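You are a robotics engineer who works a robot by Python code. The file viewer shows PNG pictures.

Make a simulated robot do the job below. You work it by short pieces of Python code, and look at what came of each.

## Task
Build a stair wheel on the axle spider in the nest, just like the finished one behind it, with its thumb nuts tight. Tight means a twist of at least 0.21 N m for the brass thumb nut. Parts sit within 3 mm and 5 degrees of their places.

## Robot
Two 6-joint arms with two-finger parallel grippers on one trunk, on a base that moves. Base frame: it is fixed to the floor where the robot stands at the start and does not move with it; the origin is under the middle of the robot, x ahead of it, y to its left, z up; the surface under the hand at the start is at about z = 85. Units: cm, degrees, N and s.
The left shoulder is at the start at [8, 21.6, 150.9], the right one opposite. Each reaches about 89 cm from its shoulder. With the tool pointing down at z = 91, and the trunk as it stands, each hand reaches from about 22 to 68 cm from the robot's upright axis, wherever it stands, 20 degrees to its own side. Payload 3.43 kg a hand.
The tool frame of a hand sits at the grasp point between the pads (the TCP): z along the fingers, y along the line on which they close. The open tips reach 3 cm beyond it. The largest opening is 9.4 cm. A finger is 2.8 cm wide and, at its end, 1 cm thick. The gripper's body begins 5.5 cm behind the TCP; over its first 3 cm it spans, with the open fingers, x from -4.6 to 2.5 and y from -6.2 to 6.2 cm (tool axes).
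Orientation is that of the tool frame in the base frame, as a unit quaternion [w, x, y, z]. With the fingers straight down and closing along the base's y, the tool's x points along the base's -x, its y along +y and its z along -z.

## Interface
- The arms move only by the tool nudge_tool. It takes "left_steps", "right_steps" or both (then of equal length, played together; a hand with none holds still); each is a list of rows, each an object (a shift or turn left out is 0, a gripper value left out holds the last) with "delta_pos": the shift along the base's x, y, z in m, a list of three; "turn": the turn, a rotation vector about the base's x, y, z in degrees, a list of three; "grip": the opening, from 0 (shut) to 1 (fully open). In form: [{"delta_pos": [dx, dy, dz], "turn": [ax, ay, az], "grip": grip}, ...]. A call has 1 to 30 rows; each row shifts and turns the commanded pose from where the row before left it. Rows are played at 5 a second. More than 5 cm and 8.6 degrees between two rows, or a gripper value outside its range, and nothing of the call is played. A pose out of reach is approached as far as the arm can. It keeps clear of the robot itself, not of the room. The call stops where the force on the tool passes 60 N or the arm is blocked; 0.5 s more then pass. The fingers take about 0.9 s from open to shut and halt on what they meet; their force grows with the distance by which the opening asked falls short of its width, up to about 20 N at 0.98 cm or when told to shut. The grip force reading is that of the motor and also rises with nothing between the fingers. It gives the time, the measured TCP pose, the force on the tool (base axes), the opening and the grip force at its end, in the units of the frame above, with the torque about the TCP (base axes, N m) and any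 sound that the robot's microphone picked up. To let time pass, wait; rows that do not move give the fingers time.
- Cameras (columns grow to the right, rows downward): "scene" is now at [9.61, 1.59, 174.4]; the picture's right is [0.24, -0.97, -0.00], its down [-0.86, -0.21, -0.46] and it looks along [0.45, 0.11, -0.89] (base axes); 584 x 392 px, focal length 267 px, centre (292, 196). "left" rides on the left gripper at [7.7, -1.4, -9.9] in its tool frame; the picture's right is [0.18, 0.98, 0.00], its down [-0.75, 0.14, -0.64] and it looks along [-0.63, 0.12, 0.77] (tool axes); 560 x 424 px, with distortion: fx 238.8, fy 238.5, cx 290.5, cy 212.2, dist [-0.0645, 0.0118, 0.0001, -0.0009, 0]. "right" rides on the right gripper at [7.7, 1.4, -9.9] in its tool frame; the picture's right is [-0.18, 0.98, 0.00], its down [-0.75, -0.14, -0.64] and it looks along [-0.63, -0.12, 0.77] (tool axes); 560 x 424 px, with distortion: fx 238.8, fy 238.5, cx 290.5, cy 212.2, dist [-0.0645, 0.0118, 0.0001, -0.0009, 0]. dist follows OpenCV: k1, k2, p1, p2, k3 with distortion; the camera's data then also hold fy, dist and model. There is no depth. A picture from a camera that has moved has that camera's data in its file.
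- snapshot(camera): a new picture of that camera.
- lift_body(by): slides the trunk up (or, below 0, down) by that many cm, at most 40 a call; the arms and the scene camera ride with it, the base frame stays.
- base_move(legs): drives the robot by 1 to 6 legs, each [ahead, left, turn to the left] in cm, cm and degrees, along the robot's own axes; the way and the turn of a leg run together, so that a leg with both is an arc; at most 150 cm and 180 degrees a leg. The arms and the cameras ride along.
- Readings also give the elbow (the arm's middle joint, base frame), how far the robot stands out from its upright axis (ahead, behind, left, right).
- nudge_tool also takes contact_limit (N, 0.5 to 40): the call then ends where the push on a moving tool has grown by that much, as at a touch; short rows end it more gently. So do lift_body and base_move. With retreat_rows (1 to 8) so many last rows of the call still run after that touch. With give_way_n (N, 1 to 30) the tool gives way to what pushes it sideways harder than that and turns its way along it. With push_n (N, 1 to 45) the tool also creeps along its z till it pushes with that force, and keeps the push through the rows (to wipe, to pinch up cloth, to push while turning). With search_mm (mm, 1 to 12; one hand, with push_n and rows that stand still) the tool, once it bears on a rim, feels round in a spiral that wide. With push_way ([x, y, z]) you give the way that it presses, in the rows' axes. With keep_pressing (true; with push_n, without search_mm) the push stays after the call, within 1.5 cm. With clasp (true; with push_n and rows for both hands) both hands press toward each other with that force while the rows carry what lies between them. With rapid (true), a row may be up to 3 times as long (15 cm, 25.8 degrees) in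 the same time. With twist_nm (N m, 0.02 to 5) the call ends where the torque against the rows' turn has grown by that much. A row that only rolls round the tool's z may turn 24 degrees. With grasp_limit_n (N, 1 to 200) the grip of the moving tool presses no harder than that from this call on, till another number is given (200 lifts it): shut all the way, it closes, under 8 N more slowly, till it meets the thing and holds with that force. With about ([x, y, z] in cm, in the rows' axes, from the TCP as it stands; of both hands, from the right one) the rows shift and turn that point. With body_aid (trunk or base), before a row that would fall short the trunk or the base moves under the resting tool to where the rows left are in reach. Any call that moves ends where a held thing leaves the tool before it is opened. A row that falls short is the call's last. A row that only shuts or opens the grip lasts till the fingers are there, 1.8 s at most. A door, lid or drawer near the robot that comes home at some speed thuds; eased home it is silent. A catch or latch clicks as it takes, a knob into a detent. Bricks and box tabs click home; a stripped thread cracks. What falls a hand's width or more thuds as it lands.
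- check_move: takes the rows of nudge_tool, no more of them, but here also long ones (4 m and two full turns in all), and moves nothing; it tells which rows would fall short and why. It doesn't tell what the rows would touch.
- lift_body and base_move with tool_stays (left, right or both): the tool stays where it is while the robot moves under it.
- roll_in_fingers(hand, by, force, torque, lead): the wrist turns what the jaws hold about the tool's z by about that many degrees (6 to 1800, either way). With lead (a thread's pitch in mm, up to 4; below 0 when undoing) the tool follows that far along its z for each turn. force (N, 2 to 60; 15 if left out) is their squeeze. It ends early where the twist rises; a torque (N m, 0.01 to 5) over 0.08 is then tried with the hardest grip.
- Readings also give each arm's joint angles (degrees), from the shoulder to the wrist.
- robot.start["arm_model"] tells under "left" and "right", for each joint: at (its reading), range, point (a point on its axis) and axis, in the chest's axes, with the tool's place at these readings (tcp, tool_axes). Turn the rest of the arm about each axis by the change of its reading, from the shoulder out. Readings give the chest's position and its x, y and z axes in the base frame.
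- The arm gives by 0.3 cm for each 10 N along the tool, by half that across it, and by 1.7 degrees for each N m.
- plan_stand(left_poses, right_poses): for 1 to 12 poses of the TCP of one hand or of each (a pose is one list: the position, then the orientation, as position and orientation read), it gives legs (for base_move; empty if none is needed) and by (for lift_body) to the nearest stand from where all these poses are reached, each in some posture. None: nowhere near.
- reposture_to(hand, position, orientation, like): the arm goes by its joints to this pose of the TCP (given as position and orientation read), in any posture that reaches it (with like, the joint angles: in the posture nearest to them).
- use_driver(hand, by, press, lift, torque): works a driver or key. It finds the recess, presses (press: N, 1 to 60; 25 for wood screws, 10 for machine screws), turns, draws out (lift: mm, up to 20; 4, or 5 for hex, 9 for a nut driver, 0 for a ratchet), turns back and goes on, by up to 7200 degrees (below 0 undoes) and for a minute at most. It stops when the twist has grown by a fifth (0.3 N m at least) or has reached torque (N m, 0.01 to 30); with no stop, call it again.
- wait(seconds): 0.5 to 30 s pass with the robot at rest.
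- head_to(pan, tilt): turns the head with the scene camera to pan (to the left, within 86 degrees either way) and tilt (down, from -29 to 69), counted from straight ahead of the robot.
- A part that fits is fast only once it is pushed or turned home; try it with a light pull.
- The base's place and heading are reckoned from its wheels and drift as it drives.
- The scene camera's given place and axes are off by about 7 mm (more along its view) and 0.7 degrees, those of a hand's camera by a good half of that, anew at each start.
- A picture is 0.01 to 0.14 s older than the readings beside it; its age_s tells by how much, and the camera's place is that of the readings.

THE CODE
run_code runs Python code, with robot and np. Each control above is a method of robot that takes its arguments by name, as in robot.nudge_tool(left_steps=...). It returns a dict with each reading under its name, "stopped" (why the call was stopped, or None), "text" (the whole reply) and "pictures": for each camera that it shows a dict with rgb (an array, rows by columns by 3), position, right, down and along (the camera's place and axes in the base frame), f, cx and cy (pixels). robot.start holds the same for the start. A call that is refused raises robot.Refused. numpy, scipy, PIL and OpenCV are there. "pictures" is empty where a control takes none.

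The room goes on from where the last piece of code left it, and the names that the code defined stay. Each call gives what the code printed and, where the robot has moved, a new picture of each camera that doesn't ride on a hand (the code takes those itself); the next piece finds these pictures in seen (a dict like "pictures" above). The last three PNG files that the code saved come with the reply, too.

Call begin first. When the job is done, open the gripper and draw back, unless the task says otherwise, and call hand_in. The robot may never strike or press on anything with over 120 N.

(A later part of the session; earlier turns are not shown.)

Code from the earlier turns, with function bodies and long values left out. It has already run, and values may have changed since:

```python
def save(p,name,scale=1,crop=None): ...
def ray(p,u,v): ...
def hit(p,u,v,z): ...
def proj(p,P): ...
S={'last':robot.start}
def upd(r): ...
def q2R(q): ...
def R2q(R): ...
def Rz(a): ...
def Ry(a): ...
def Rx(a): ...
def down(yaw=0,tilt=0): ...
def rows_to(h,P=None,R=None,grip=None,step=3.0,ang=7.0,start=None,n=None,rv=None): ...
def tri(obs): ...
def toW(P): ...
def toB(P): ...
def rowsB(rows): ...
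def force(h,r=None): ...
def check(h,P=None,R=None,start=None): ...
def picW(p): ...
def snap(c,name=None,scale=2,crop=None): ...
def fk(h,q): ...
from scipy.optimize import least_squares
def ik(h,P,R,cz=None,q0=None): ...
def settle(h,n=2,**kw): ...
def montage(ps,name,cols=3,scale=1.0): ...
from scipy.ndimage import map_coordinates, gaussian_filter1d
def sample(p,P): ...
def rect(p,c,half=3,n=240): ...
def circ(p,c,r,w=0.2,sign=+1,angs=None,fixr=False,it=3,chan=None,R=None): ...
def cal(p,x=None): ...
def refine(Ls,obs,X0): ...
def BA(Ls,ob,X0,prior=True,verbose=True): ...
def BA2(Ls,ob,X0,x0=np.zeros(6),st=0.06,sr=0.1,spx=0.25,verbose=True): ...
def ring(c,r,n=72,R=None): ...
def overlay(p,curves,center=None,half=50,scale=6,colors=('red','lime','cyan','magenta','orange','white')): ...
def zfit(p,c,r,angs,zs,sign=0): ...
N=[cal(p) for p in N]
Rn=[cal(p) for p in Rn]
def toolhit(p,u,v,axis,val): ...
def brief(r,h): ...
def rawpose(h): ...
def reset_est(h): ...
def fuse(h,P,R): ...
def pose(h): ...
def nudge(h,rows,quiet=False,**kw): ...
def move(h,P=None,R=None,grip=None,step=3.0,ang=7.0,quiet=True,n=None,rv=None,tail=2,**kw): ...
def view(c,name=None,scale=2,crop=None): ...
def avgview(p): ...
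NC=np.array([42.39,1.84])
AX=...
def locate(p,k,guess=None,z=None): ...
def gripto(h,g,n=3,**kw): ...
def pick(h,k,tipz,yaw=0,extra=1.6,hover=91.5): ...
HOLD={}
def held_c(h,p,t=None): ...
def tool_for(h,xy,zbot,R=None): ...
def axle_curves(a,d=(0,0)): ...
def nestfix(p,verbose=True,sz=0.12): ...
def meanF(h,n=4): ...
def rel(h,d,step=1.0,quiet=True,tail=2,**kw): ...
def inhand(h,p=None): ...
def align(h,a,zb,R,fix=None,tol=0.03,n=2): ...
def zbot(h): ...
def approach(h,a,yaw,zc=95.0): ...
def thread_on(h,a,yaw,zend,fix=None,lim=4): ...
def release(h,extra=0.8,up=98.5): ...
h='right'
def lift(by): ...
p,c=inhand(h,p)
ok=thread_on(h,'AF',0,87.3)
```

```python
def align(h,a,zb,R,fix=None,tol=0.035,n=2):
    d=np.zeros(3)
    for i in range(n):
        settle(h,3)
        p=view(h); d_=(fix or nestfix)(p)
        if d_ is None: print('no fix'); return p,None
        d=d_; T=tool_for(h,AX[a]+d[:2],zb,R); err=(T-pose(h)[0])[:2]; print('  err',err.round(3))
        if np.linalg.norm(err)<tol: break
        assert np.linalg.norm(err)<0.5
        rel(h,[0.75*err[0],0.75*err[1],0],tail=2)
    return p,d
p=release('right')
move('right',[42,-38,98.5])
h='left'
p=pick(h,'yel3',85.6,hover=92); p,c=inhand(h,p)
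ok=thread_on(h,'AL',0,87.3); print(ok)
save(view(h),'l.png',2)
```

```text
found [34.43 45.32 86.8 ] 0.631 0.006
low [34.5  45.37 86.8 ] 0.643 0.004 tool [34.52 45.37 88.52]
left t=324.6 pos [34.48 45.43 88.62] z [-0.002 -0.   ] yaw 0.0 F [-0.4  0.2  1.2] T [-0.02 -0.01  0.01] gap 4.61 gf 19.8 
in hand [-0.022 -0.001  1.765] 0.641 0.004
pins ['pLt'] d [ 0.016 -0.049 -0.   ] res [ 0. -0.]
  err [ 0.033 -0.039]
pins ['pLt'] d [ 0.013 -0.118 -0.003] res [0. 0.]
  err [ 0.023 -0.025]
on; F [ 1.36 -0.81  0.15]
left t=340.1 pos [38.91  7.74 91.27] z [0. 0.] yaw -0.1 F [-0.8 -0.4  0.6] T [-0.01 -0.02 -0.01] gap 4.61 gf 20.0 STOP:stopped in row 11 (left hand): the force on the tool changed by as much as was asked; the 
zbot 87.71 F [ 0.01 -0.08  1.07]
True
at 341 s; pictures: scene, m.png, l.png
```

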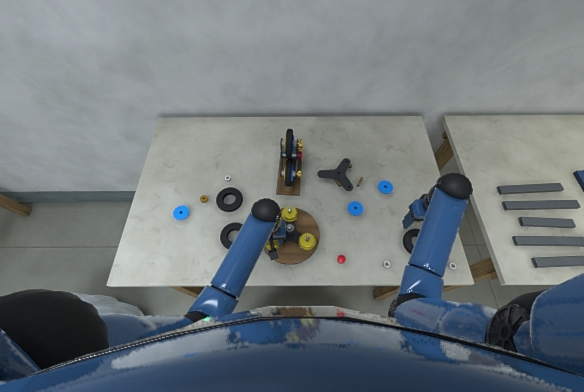

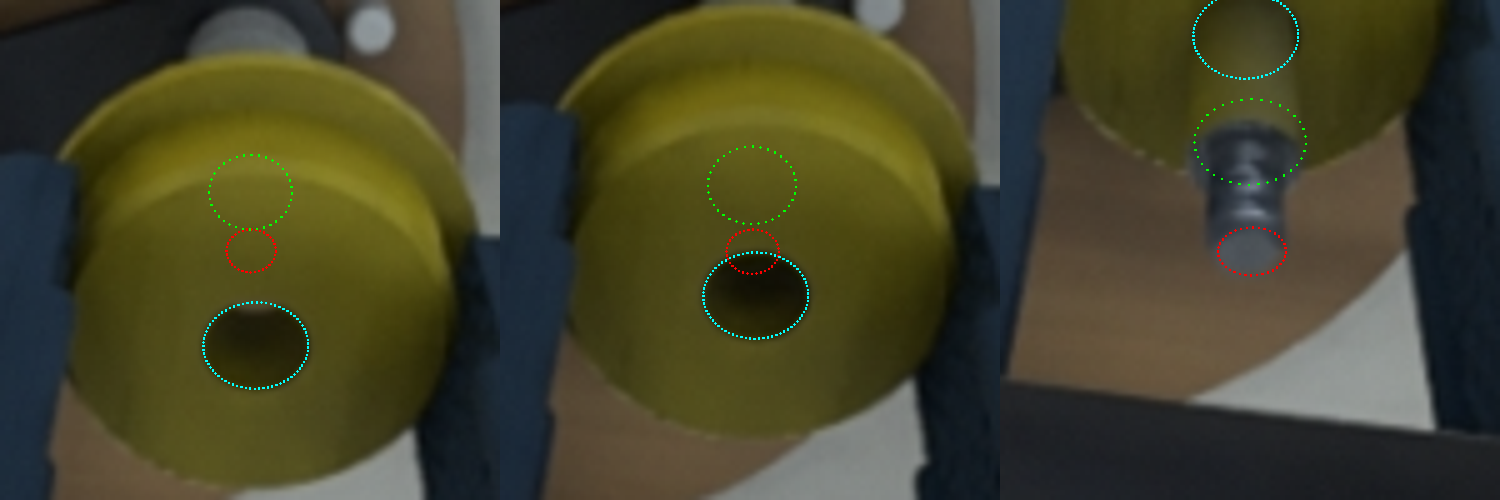

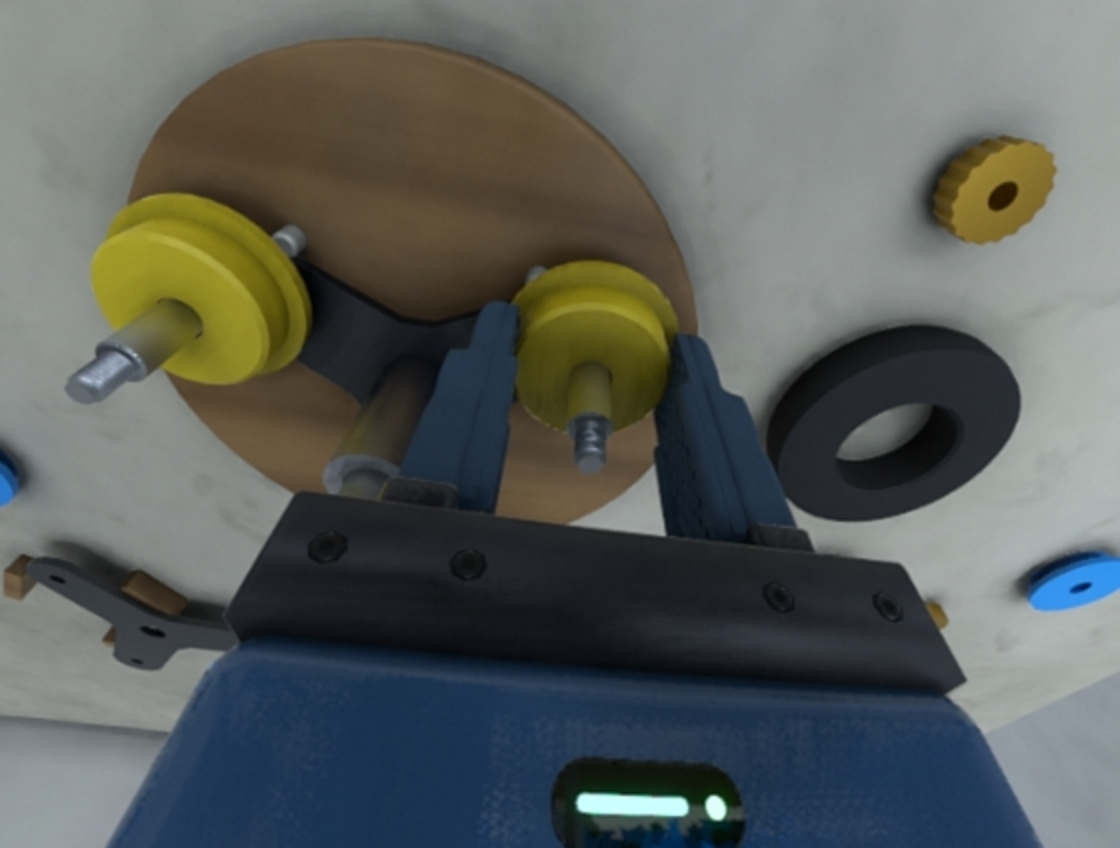

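```python
p=release('left')
move(h,[45,22.5,96],down(0),tail=3); t1=view(h)
move(h,[40,23,93],down(0),tail=3); t2=view(h)
def tyrefit(ps,c0,free=True,ri=2.4,ro=4.78,ht=2.2):
    # silhouette fit: signed distance of the mask edge points to the model silhouette
    data=[]
    for p in ps:
        pts=[]
        for rad,sign in((ri,-1),(ro,1)):
            A=np.radians(np.arange(0,360,6)); rr=np.linspace(rad-1.3,rad+1.3,131)
            P=np.stack([c0[0]+np.cos(A)[:,None]*rr,c0[1]+np.sin(A)[:,None]*rr,np.full((len(A),131),86.1)],-1)
            s=sample(p,P); g=sign*gaussian_filter1d(s[...,:2].mean(2),2.5,axis=1,order=1,mode='nearest'); j=g.argmax(1)
            for i in range(len(A)):
                ins=s[i,int(np.clip(j[i]-sign*10,0,130))]; out=s[i,int(np.clip(j[i]+sign*10,0,130))]
                if g[i,j[i]]>2 and ins[2]-ins[0]<14 and ins.max()<70 and abs(out[2]-out[0])<16 and 3<j[i]<127:
                    uv=proj(p,P[i,j[i]])[0]
                    if 2<uv[1]<420 and 2<uv[0]<557: pts.append((sign,*ray(p,*uv)))
        data+=pts
    sg=np.array([d[0] for d in data]); Oo=np.array([d[1] for d in data]); Dd=np.array([d[2] for d in data])
    def f(x):
        ri_,ro_,h_=(x[2],x[3],x[4]) if free else (ri,ro,ht)
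        zs=np.linspace(85+0.1,85+h_-0.1,9); Q=Oo[:,None,:]+Dd[:,None,:]*((zs[None,:]-Oo[:,2:3])/Dd[:,2:3])[:,:,None]
        r=np.linalg.norm(Q[...,:2]-x[:2],axis=2)
        return np.where(sg>0,r.min(1)-ro_,r.max(1)-ri_)
    s=least_squares(f,[c0[0],c0[1],ri,ro,ht][:5 if free else 2],loss='soft_l1',f_scale=0.03)
    return s.x,float(np.median(abs(s.fun))),len(sg)
x_,e,n=tyrefit([t1,t2],[41.4,22.1]); print(x_,e,n)
c=np.array([x_[0],x_[1],85+x_[4]])
montage([overlay(q,[ring(c,x_[2]),ring(c,x_[3]),ring(c-[0,0,x_[4]],x_[2]),ring(c-[0,0,x_[4]],x_[3])],half=100,scale=4).point(lambda v:min(255,int(v*1.7))) for q in (t1,t2)],'m.png',cols=2)
for q in N[1:]+Rn[:4]:
    q=cal(q); print([np.round(v,2) for v in circ(q,[NC[0],NC[1],86.1],10.1,w=0.5,sign=1,chan=[-1,0,1],it=3)])
```

```text
[41.67566824 21.241602    2.46698735  4.93536243  1.92273128] 0.028645291016647256 167
[array([42.38,  1.87, 86.1 ]), np.float64(10.44), np.float64(0.02)]
[array([42.46,  1.77, 86.1 ]), np.float64(10.48), np.float64(0.07)]
[array([42.13,  1.86, 86.1 ]), np.float64(10.43), np.float64(0.11)]
[array([42.31,  1.75, 86.1 ]), np.float64(10.38), np.float64(0.04)]
[array([42.22,  1.79, 86.1 ]), np.float64(10.48), np.float64(0.03)]
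[array([42.38,  1.62, 86.1 ]), np.float64(10.37), np.float64(0.05)]
[array([42.28,  1.77, 86.1 ]), np.float64(10.38), np.float64(0.03)]
[array([42.28,  2.  , 86.1 ]), np.float64(10.41), np.float64(0.04)]
[array([42.25,  2.  , 86.1 ]), np.float64(10.41), np.float64(0.05)]
at 347 s; pictures: scene, m.png
```

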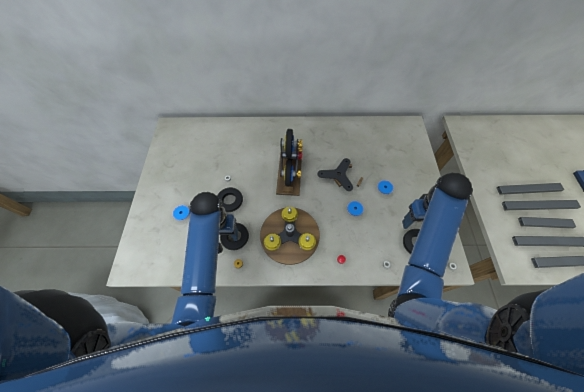

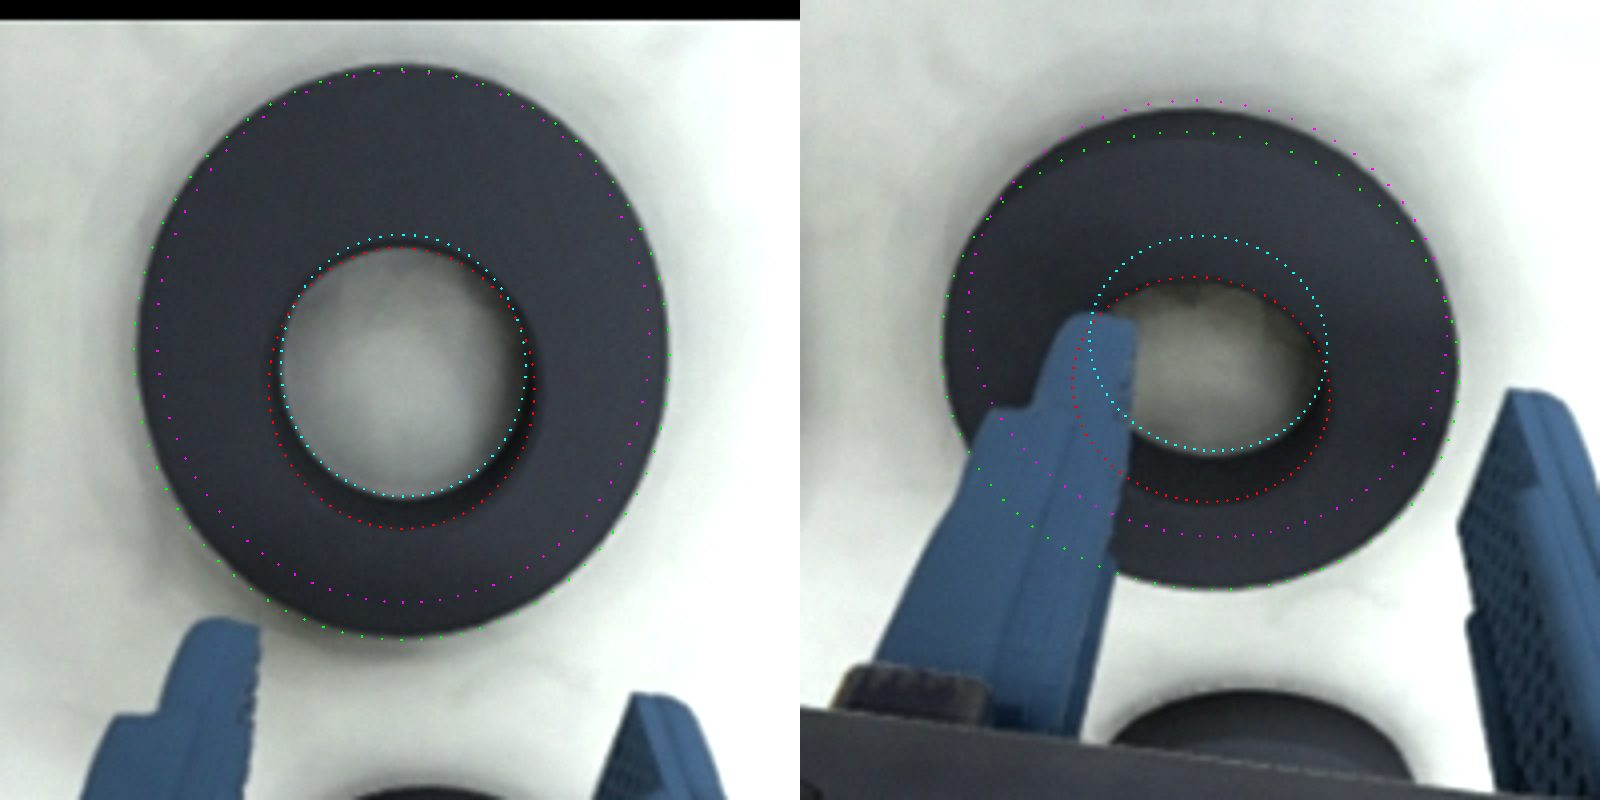

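```python
TY=dict(ri=2.45,ro=4.93,ht=2.05)
def pick_tyre(h,c0,side,tipz=85.55):
    move(h,[c0[0]+3.5,c0[1]+side*2.5,95],down(0),grip=4.0/9.4,tail=3); p=view(h)
    x_,e,n=tyrefit([p],c0,free=False,**TY); print('tyre',x_.round(2),round(e,3),n); assert e<0.08 and n>40
    T=np.array([x_[0],x_[1]+side*3.47,91.0])
    move(h,T,down(0)); r=move(h,[T[0],T[1],tipz+3],down(0),step=0.5,contact_limit=5,tail=3); assert not r['stopped']
    r=gripto(h,0); brief(r,h); p=view(h)
    x_,e,n=tyrefit([p],x_,free=False,**TY); print('tyre',x_.round(2),round(e,3),n)
    t=p['tR'].T@(np.array([x_[0],x_[1],85+TY['ht']])-p['tp']); print('in hand',t.round(3))
    HOLD[h]={'k':'tyre','t':t,'top':t[2],'bot':t[2]+TY['ht']}
    return p
def tyre_curves(h,p):
    c=held_c(h,p); b=c+p['tR'][:,2]*TY['ht']
    return [ring(c,TY['ri']),ring(c,TY['ro']),ring(b,TY['ri']),ring(b,TY['ro'])]
def bright(im,k=1.6): return im.point(lambda v:min(255,int(v*k)))
p1=pick_tyre(h,[41.68,21.24],+1)
rel(h,[0,0,5],step=1.5,tail=3); print(meanF(h).round(2),force(h)[1].round(2)); p2=view(h)
montage([bright(overlay(q,tyre_curves(h,q),half=120,scale=3)) for q in (p1,p2)],'m.png',cols=2)
```

```text
tyre [41.74 21.29] 0.04 106
left t=352.1 pos [41.75 24.7  88.5 ] z [-0.004  0.002] yaw 0.0 F [-0.4  0.4  0.6] T [ 0.   -0.02 -0.04] gap 2.89 gf 20.0 
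tyre [41.77 21.15] 0.036 79
in hand [-0.016 -3.55   1.445]
[-0.32  0.21 -1.29] [ 0.01 -0.02  0.04]
at 355 s; pictures: scene, m.png
```

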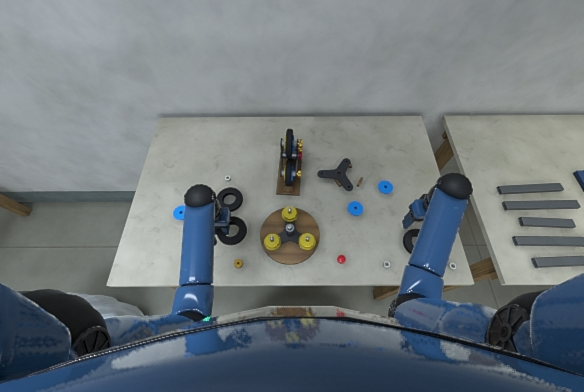

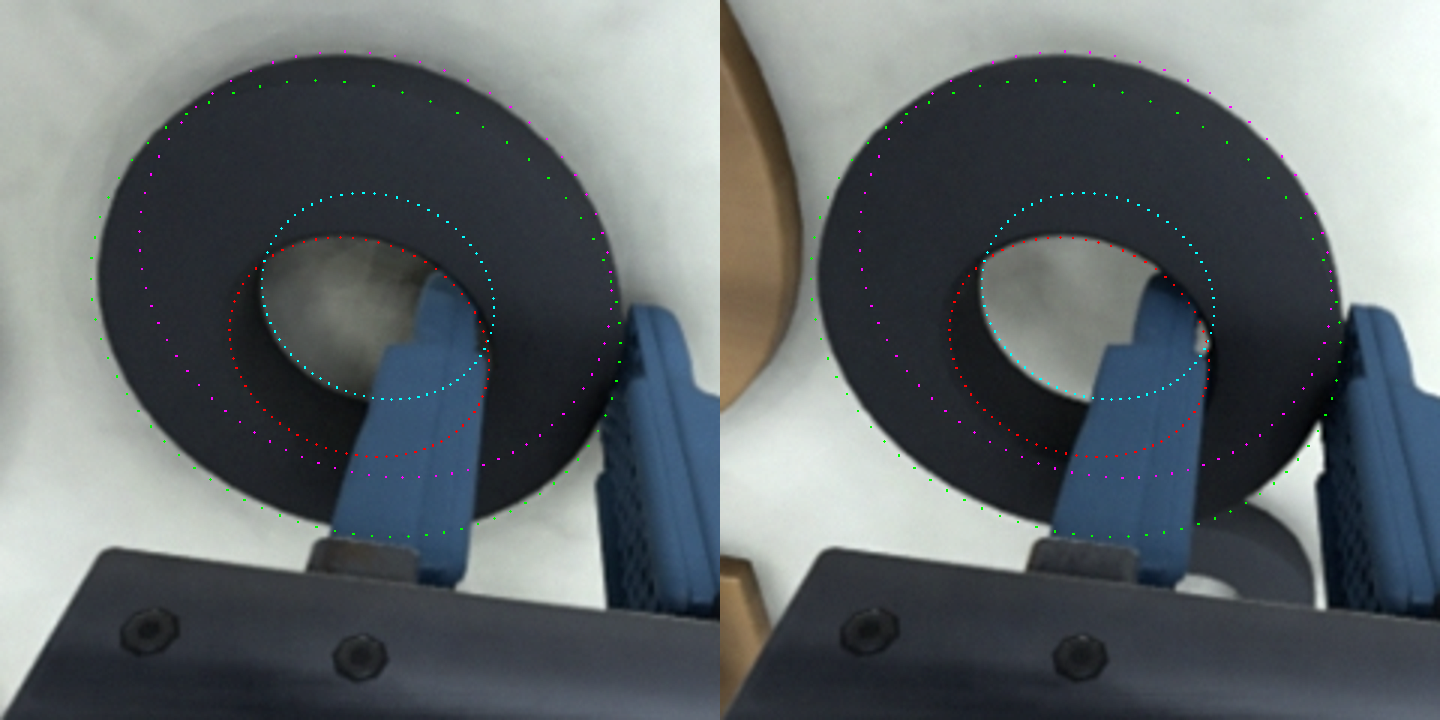

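```python
HOLD[h]['t'][1]=-3.5
R=approach(h,'AL',0)
r=rel(h,[0,0,90.0-zbot(h)],step=0.4,contact_limit=3,tail=3,quiet=False)
p=view(h)
def hub_curves(a,d=(0,0,0)):
    c=np.r_[AX[a],0]+d
    return [ring(c+[0,0,93.05],0.33,36),ring(c+[0,0,89.45],0.625,36),ring(c+[0,0,89.45],2.25)]
bright(overlay(p,tyre_curves(h,p)[::2]+hub_curves('AL'),half=70,scale=7),1.4).save('l.png'); save(p,'l2.png',2)
```

```text
left t=360.8 pos [38.96 11.37 93.51] z [ 0.004 -0.001] yaw 0.1 F [-1.2  0.3 -1.1] T [0.01 0.01 0.03] gap 2.89 gf 19.9
at 361 s; pictures: scene, l.png, l2.png
```

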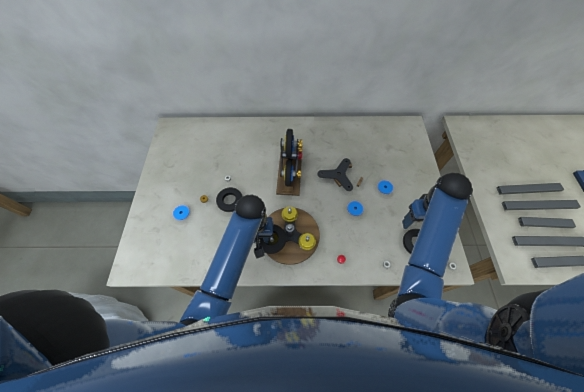

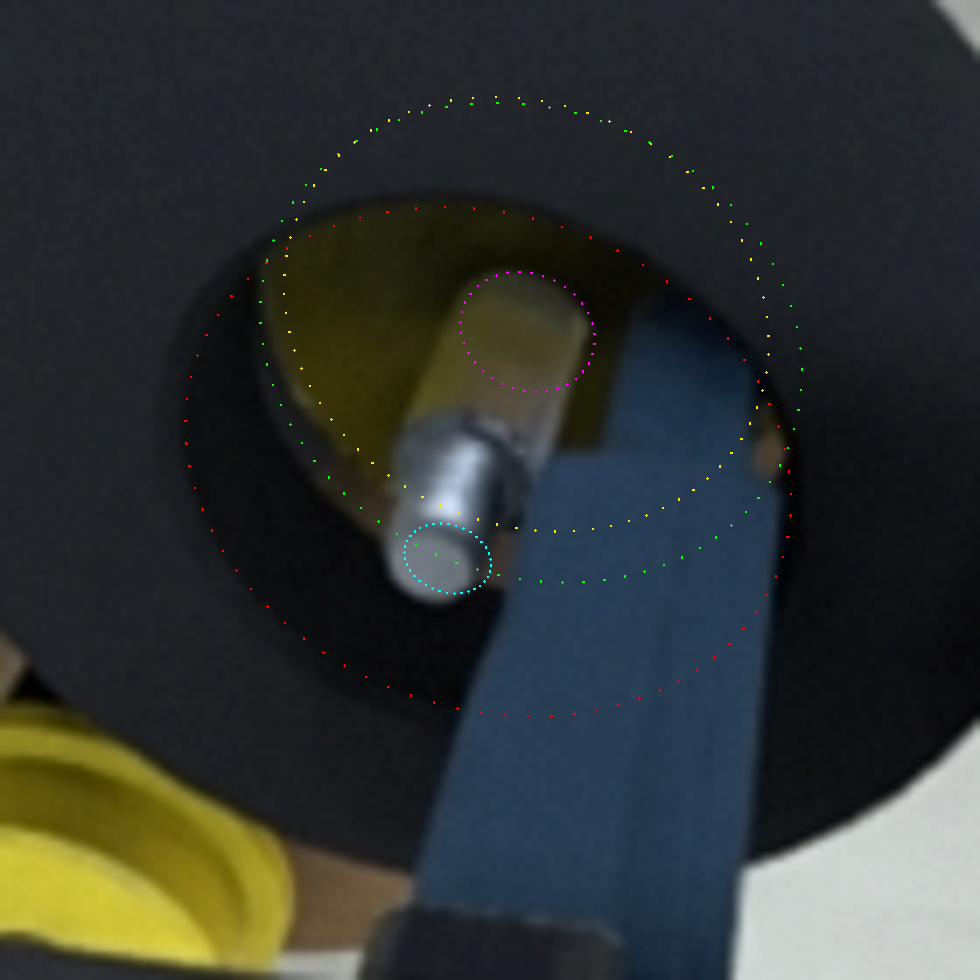

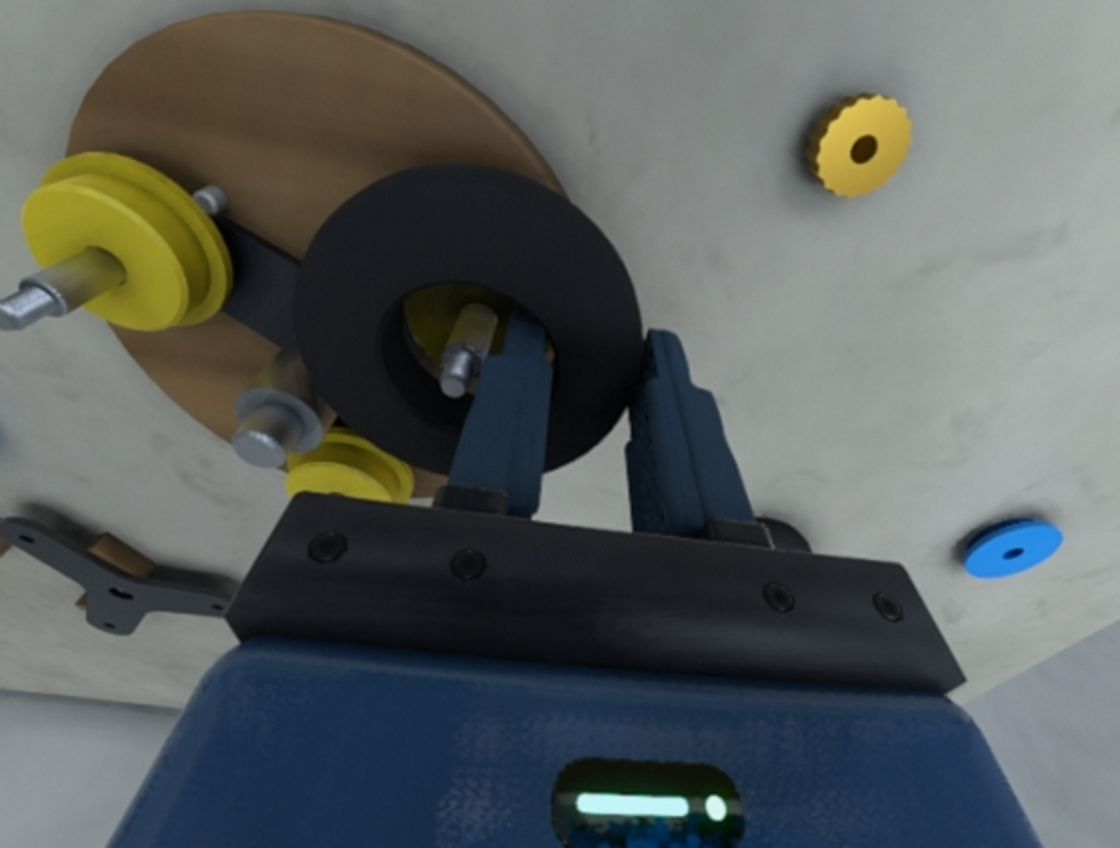

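```python
rel(h,[0.03,-0.08,0],tail=3)
r=rel(h,[0,0,88.6-zbot(h)],step=0.15,contact_limit=4,tail=2,quiet=False); print(zbot(h),meanF(h).round(2))
p=view(h); bright(overlay(p,tyre_curves(h,p)[::2]+hub_curves('AL'),half=70,scale=7),1.6).save('l.png')
```

```text
left t=364.2 pos [39.01 11.28 92.55] z [ 0.004 -0.003] yaw 0.0 F [ 0.8  0.1 -1. ] T [ 0.07  0.04 -0.02] gap 2.89 gf 20.5 STOP:stopped in row 10 (left hand): the force on the tool changed by as much as was asked; the 
89.06711713545783 [-0.1  -0.08 -1.61]
at 365 s; pictures: scene, l.png
```

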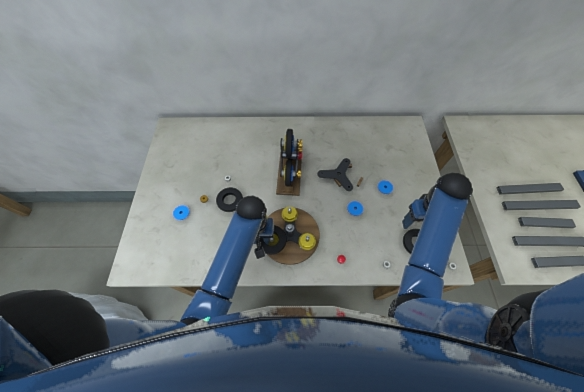

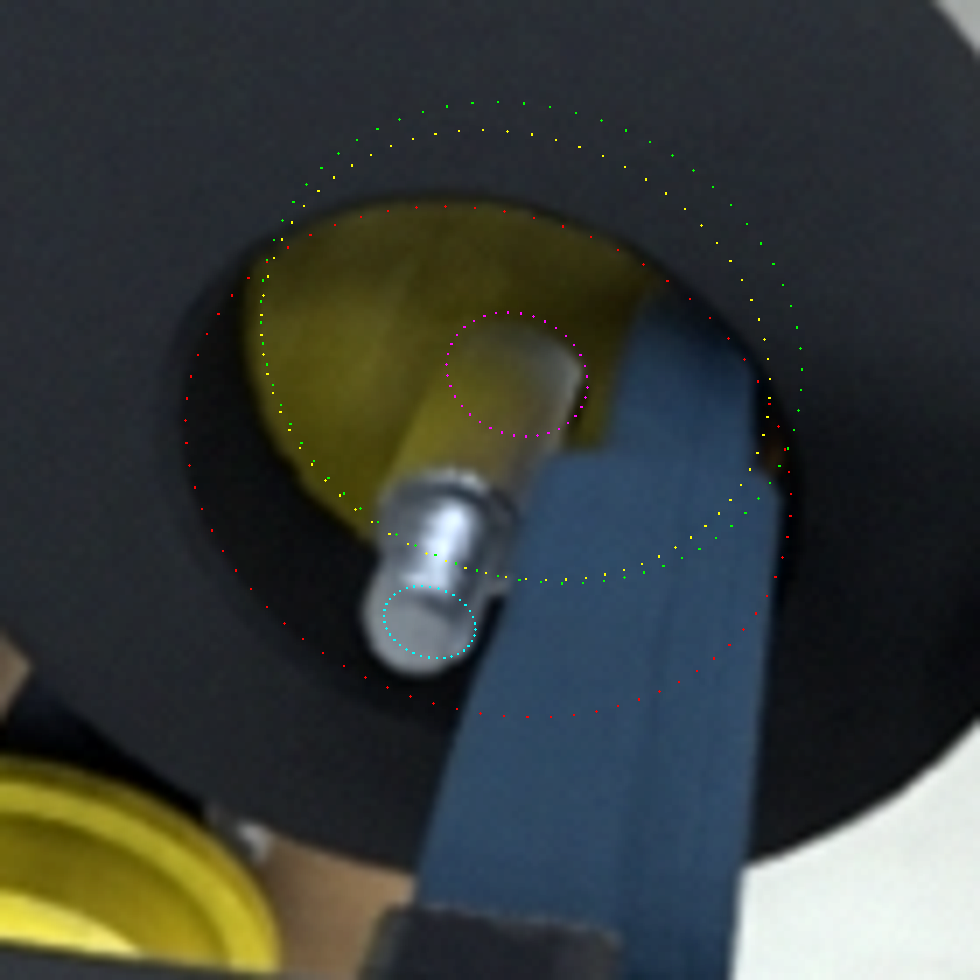

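```python
def release_tyre(h,side):
    r=nudge(h,[{'grip':3.4/9.4,'delta_pos':[0,side*0.0005,0]}]+[{}]*5,quiet=False); a=view(h)
    r=rel(h,[0,0,2.0],step=0.4,contact_limit=5,quiet=False); 
    if r['stopped']: return a,view(h)
    P=pose(h)[0]; move(h,[P[0],P[1],98.5],step=1.5); return a,view(h)
a,b=release_tyre(h,+1)
c=np.r_[AX['AL'],90.15]
montage([bright(overlay(q,[ring(c,2.45),ring(c,4.93)]+hub_curves('AL'),half=100,scale=4)) for q in (a,b)],'m.png',cols=2)
```

```text
left t=366.9 pos [39.03 11.27 92.56] z [-0.004 -0.002] yaw 0.2 F [ 0.5 -0.2  1. ] T [-0.01 -0.07  0.02] gap 3.37 gf 0.0 
left t=368.5 pos [38.91 11.39 94.55] z [-0.004 -0.002] yaw 0.2 F [-0.1  0.2  0.8] T [-0.   -0.02 -0.04] gap 3.38 gf 0.1
at 370 s; pictures: scene, m.png
```

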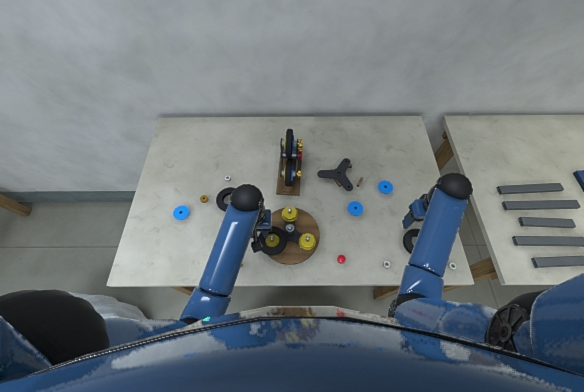

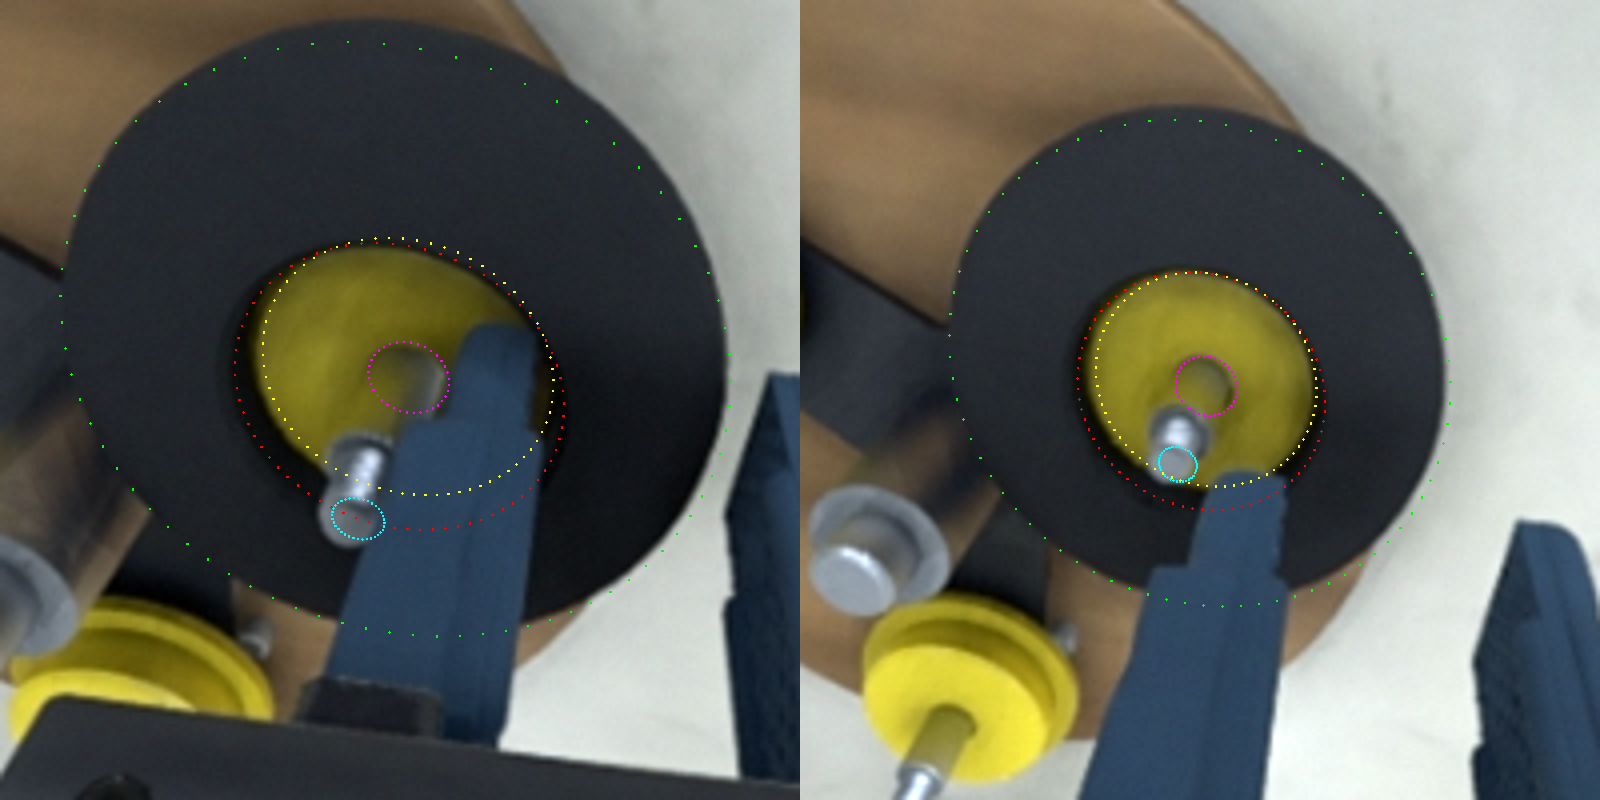

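```python
print(ik('left',[59.5,27.1,95],down()),ik('left',[56,28.1,88.5],down()))
move(h,[50,27,98.5])
p1=pick_tyre(h,[56.1,24.6],+1)
rel(h,[0,0,5],step=1.5,tail=3); p2=view(h)
HOLD[h]['t'][1]=(HOLD[h]['t'][1]-3.47)/2
move(h,[50,24,98.8])
R=approach(h,'AF',0)
r=rel(h,[0,0,90.0-zbot(h)],step=0.4,contact_limit=3,tail=3,quiet=False)
p=view(h)
montage([bright(overlay(p2,tyre_curves(h,p2),half=120,scale=3)),bright(overlay(p,tyre_curves(h,p)[::2]+hub_curves('AF'),half=60,scale=6))],'m.png',cols=2)
```

```text
(np.True_, array([  6.,  28.,   0.,  60.,   0., -87.,  -6.]), 0.0) (np.True_, array([  8.,  24.,   0.,  54.,   0., -78.,  -8.]), 0.0)
tyre [56.16 24.55] 0.036 104
left t=377.5 pos [56.18 28.1  88.62] z [-0.004 -0.002] yaw 0.1 F [ 1.1  0.5 -0.4] T [0.02 0.05 0.02] gap 2.83 gf 20.3 
tyre [56.04 24.53] 0.031 82
in hand [ 0.109 -3.532  1.547]
left t=385.8 pos [49.25  5.42 93.56] z [ 0.004 -0.003] yaw 0.1 F [ 0.2  0.1 -1.5] T [ 0.06 -0.01  0.01] gap 2.83 gf 20.2
at 386 s; pictures: scene, m.png
```

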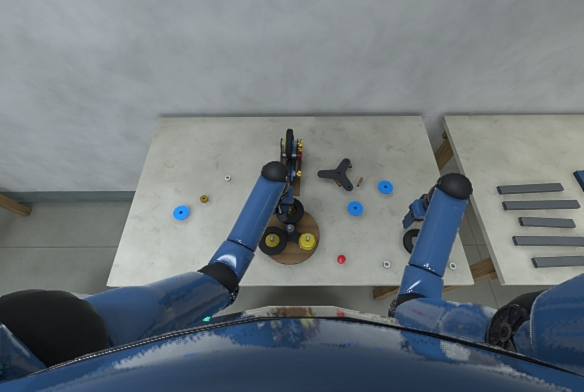

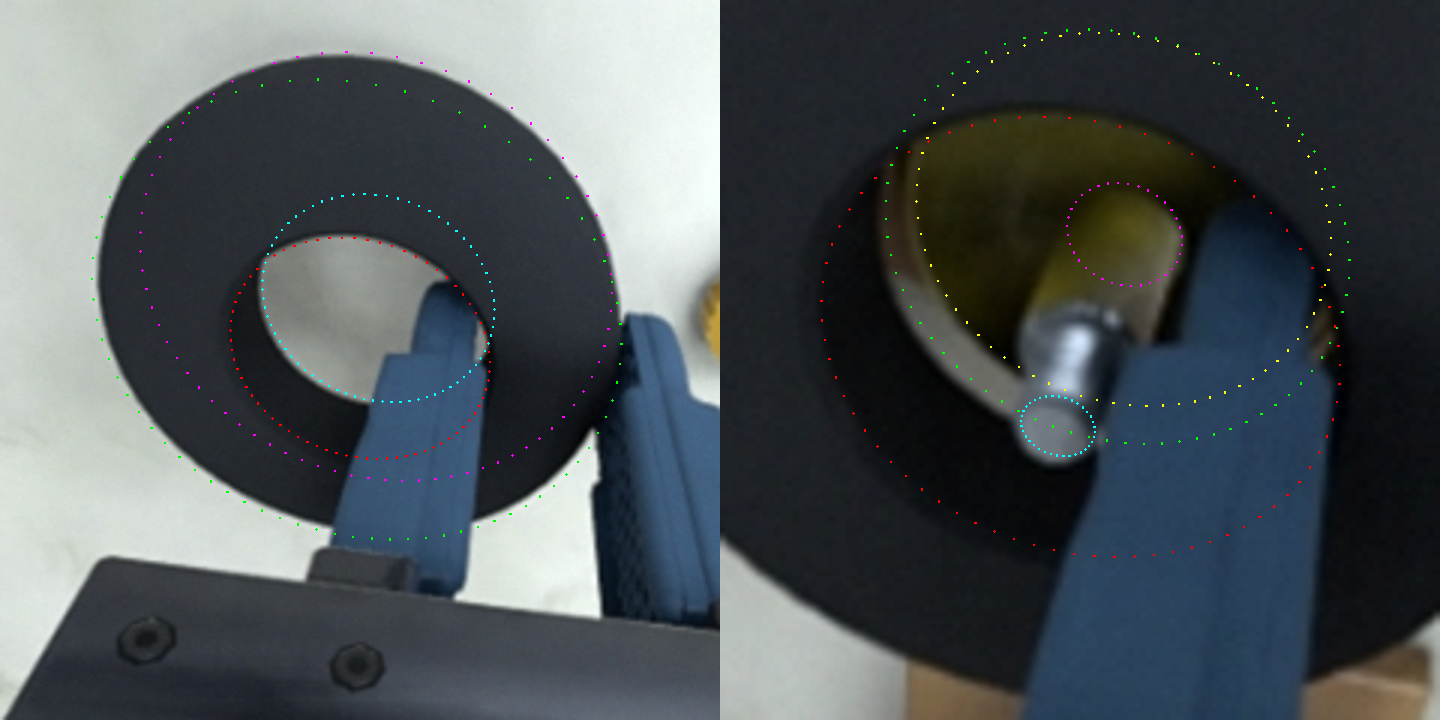

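```python
rel(h,[0.04,0.02,0],tail=3)
r=rel(h,[0,0,88.6-zbot(h)],step=0.15,contact_limit=4,tail=2,quiet=False); print(zbot(h),meanF(h).round(2))
if pose(h)[0][2]<92.7:
    a,b=release_tyre(h,+1)
    c=np.r_[AX['AF'],90.15]
    montage([bright(overlay(q,[ring(c,2.45),ring(c,4.93)]+hub_curves('AF'),half=100,scale=4)) for q in (a,b)],'m.png',cols=2)
else: save(view(h),'l.png',2)
```

```text
left t=389.3 pos [49.31  5.46 92.5 ] z [ 0.002 -0.004] yaw 0.0 F [ 0.3 -0.2 -0.3] T [0.06 0.02 0.01] gap 2.83 gf 19.9 STOP:stopped in row 11 (left hand): the force on the tool changed by as much as was asked; the 
88.91535998303885 [ 0.26 -0.09 -1.19]
left t=392.0 pos [49.33  5.47 92.5 ] z [ 0.004 -0.003] yaw 0.0 F [ 0.7 -0.6  1.1] T [ 0.    0.02 -0.01] gap 3.42 gf 0.1 
left t=393.6 pos [49.28  5.61 94.56] z [ 0.004 -0.003] yaw 0.0 F [ 0.5 -0.1  1. ] T [ 0.    0.03 -0.01] gap 3.42 gf 0.1
at 395 s; pictures: scene, m.png
```

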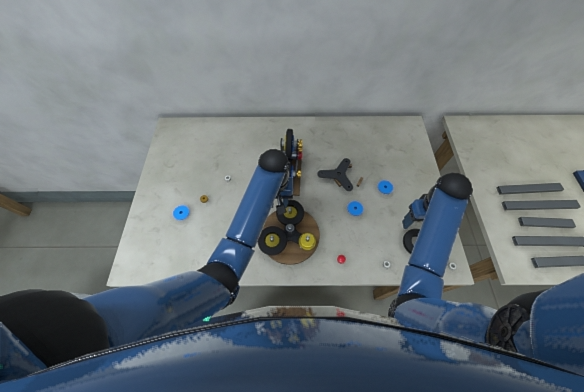

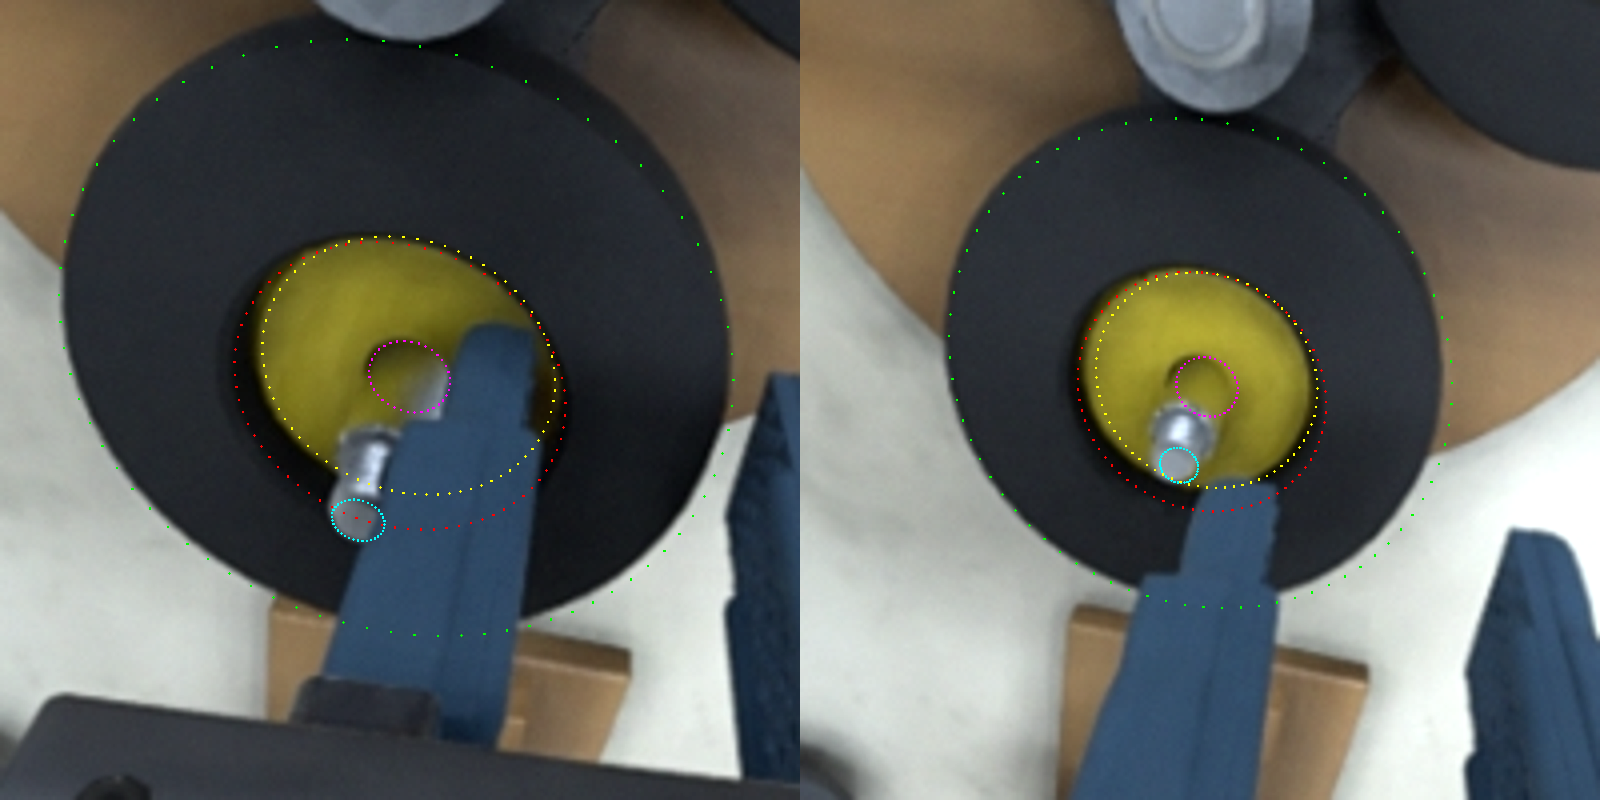

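```python
move('left',[46,38,98.5])
h='right'
p1=pick_tyre(h,[39.4,-42.4],-1)
rel(h,[0,0,5],step=1.5,tail=3); p2=view(h)
HOLD[h]['t'][1]=(HOLD[h]['t'][1]+3.47)/2
R=approach(h,'AR',0)
r=rel(h,[0,0,90.0-zbot(h)],step=0.4,contact_limit=3,tail=3,quiet=False)
p=view(h)
montage([bright(overlay(p2,tyre_curves(h,p2),half=120,scale=3)),bright(overlay(p,tyre_curves(h,p)[::2]+hub_curves('AR'),half=60,scale=6))],'m.png',cols=2)
```

```text
tyre [ 39.24 -42.4 ] 0.026 96
right t=403.3 pos [ 39.08 -45.69  88.55] z [0. 0.] yaw 0.0 F [-0.4  0.3 -0.1] T [-0.03  0.01 -0.06] gap 2.89 gf 19.7 
tyre [ 39.22 -42.23] 0.043 71
in hand [-0.064  3.554  1.473]
right t=412.5 pos [39.18 -7.4  93.56] z [0. 0.] yaw 0.0 F [-1.2  0.3 -1.5] T [-0.07  0.    0.  ] gap 2.89 gf 19.9
at 413 s; pictures: scene, m.png
```

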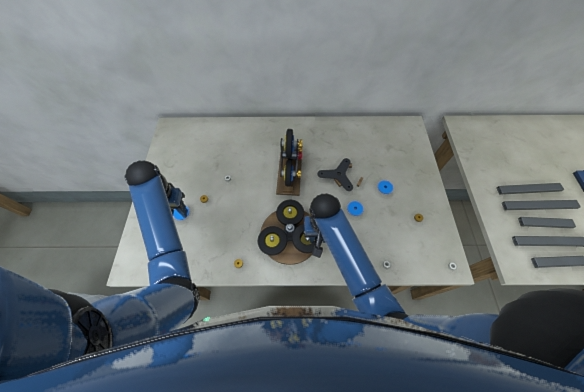

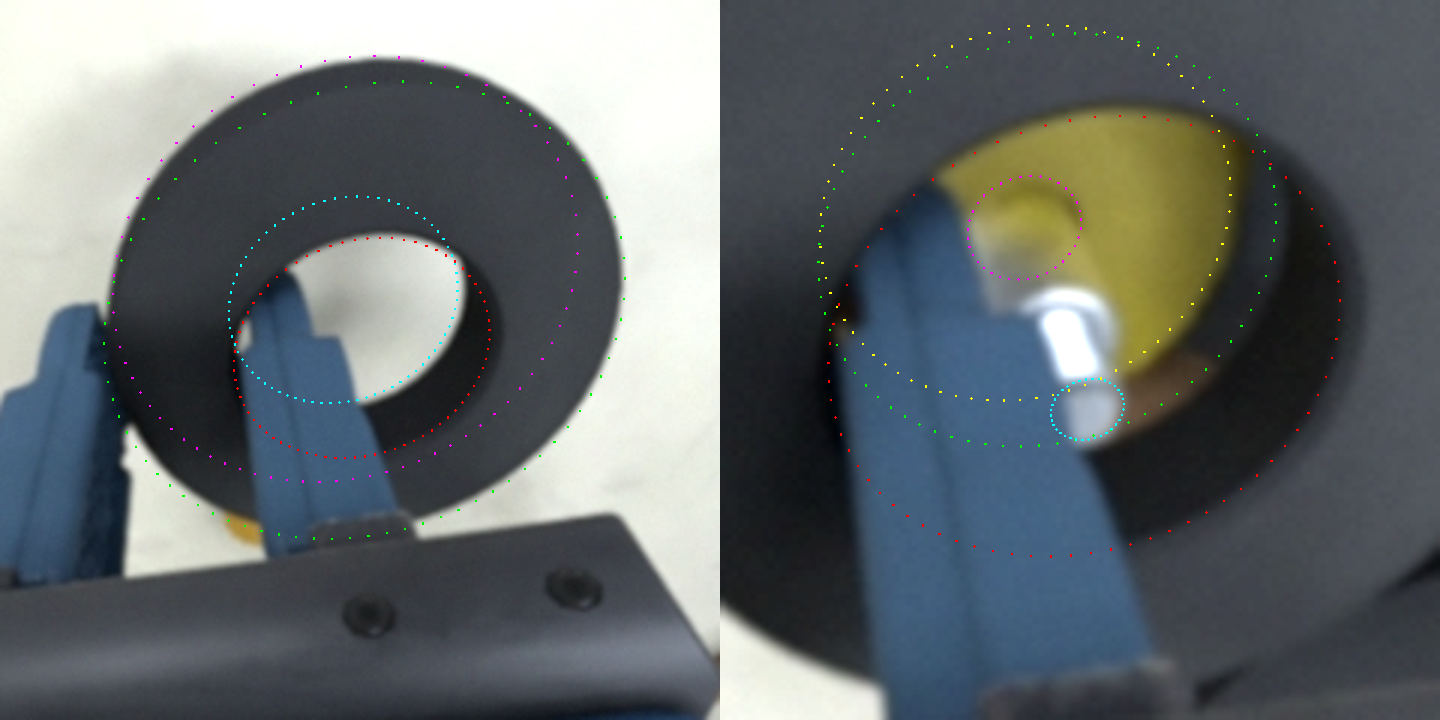

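```python
HOLD[h]['t'][1]=3.55
print(pose(h)[0],tool_for(h,AX['AR']+[0.03,0.0],90.0,R))
move(h,tool_for(h,AX['AR']+[0.03,0.0],90.0,R),tail=4); p=view(h); print(pose(h)[0])
im0=bright(overlay(p,tyre_curves(h,p)[::2]+hub_curves('AR'),half=60,scale=5))
r=rel(h,[0,0,88.6-zbot(h)],step=0.15,contact_limit=4,tail=2,quiet=False); print(zbot(h),meanF(h).round(2))
if pose(h)[0][2]<92.7:
    a,b=release_tyre(h,-1)
    c=np.r_[AX['AR'],90.15]
    montage([im0]+[bright(overlay(q,[ring(c,2.45),ring(c,4.93)]+hub_curves('AR'),half=100,scale=3)) for q in (a,b)],'m.png',cols=3)
else: im0.save('m.png'); save(view(h),'l.png',2)
```

```text
[39.08209703 -7.45457267 93.50970646] [38.97662781 -7.63406693 93.52320508]
[38.94580867 -7.60428409 93.45154964]
right t=415.9 pos [39.05 -7.55 92.58] z [0. 0.] yaw 0.0 F [-0.6 -0.2 -1.3] T [-0.05 -0.02 -0.06] gap 2.89 gf 19.9 STOP:stopped in row 9 (right hand): the force on the tool changed by as much as was asked; the 
89.05679491794649 [-0.2   0.22 -1.3 ]
right t=418.4 pos [38.92 -7.71 92.52] z [0. 0.] yaw 0.0 F [-0.1 -0.4  1.5] T [-0.03 -0.01 -0.02] gap 3.42 gf 0.1 
right t=420.0 pos [39.02 -7.75 94.5 ] z [0. 0.] yaw 0.0 F [ 0.5 -0.5 -0.1] T [-0.    0.02  0.03] gap 3.39 gf 0.0
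at 421 s; pictures: scene, m.png
```

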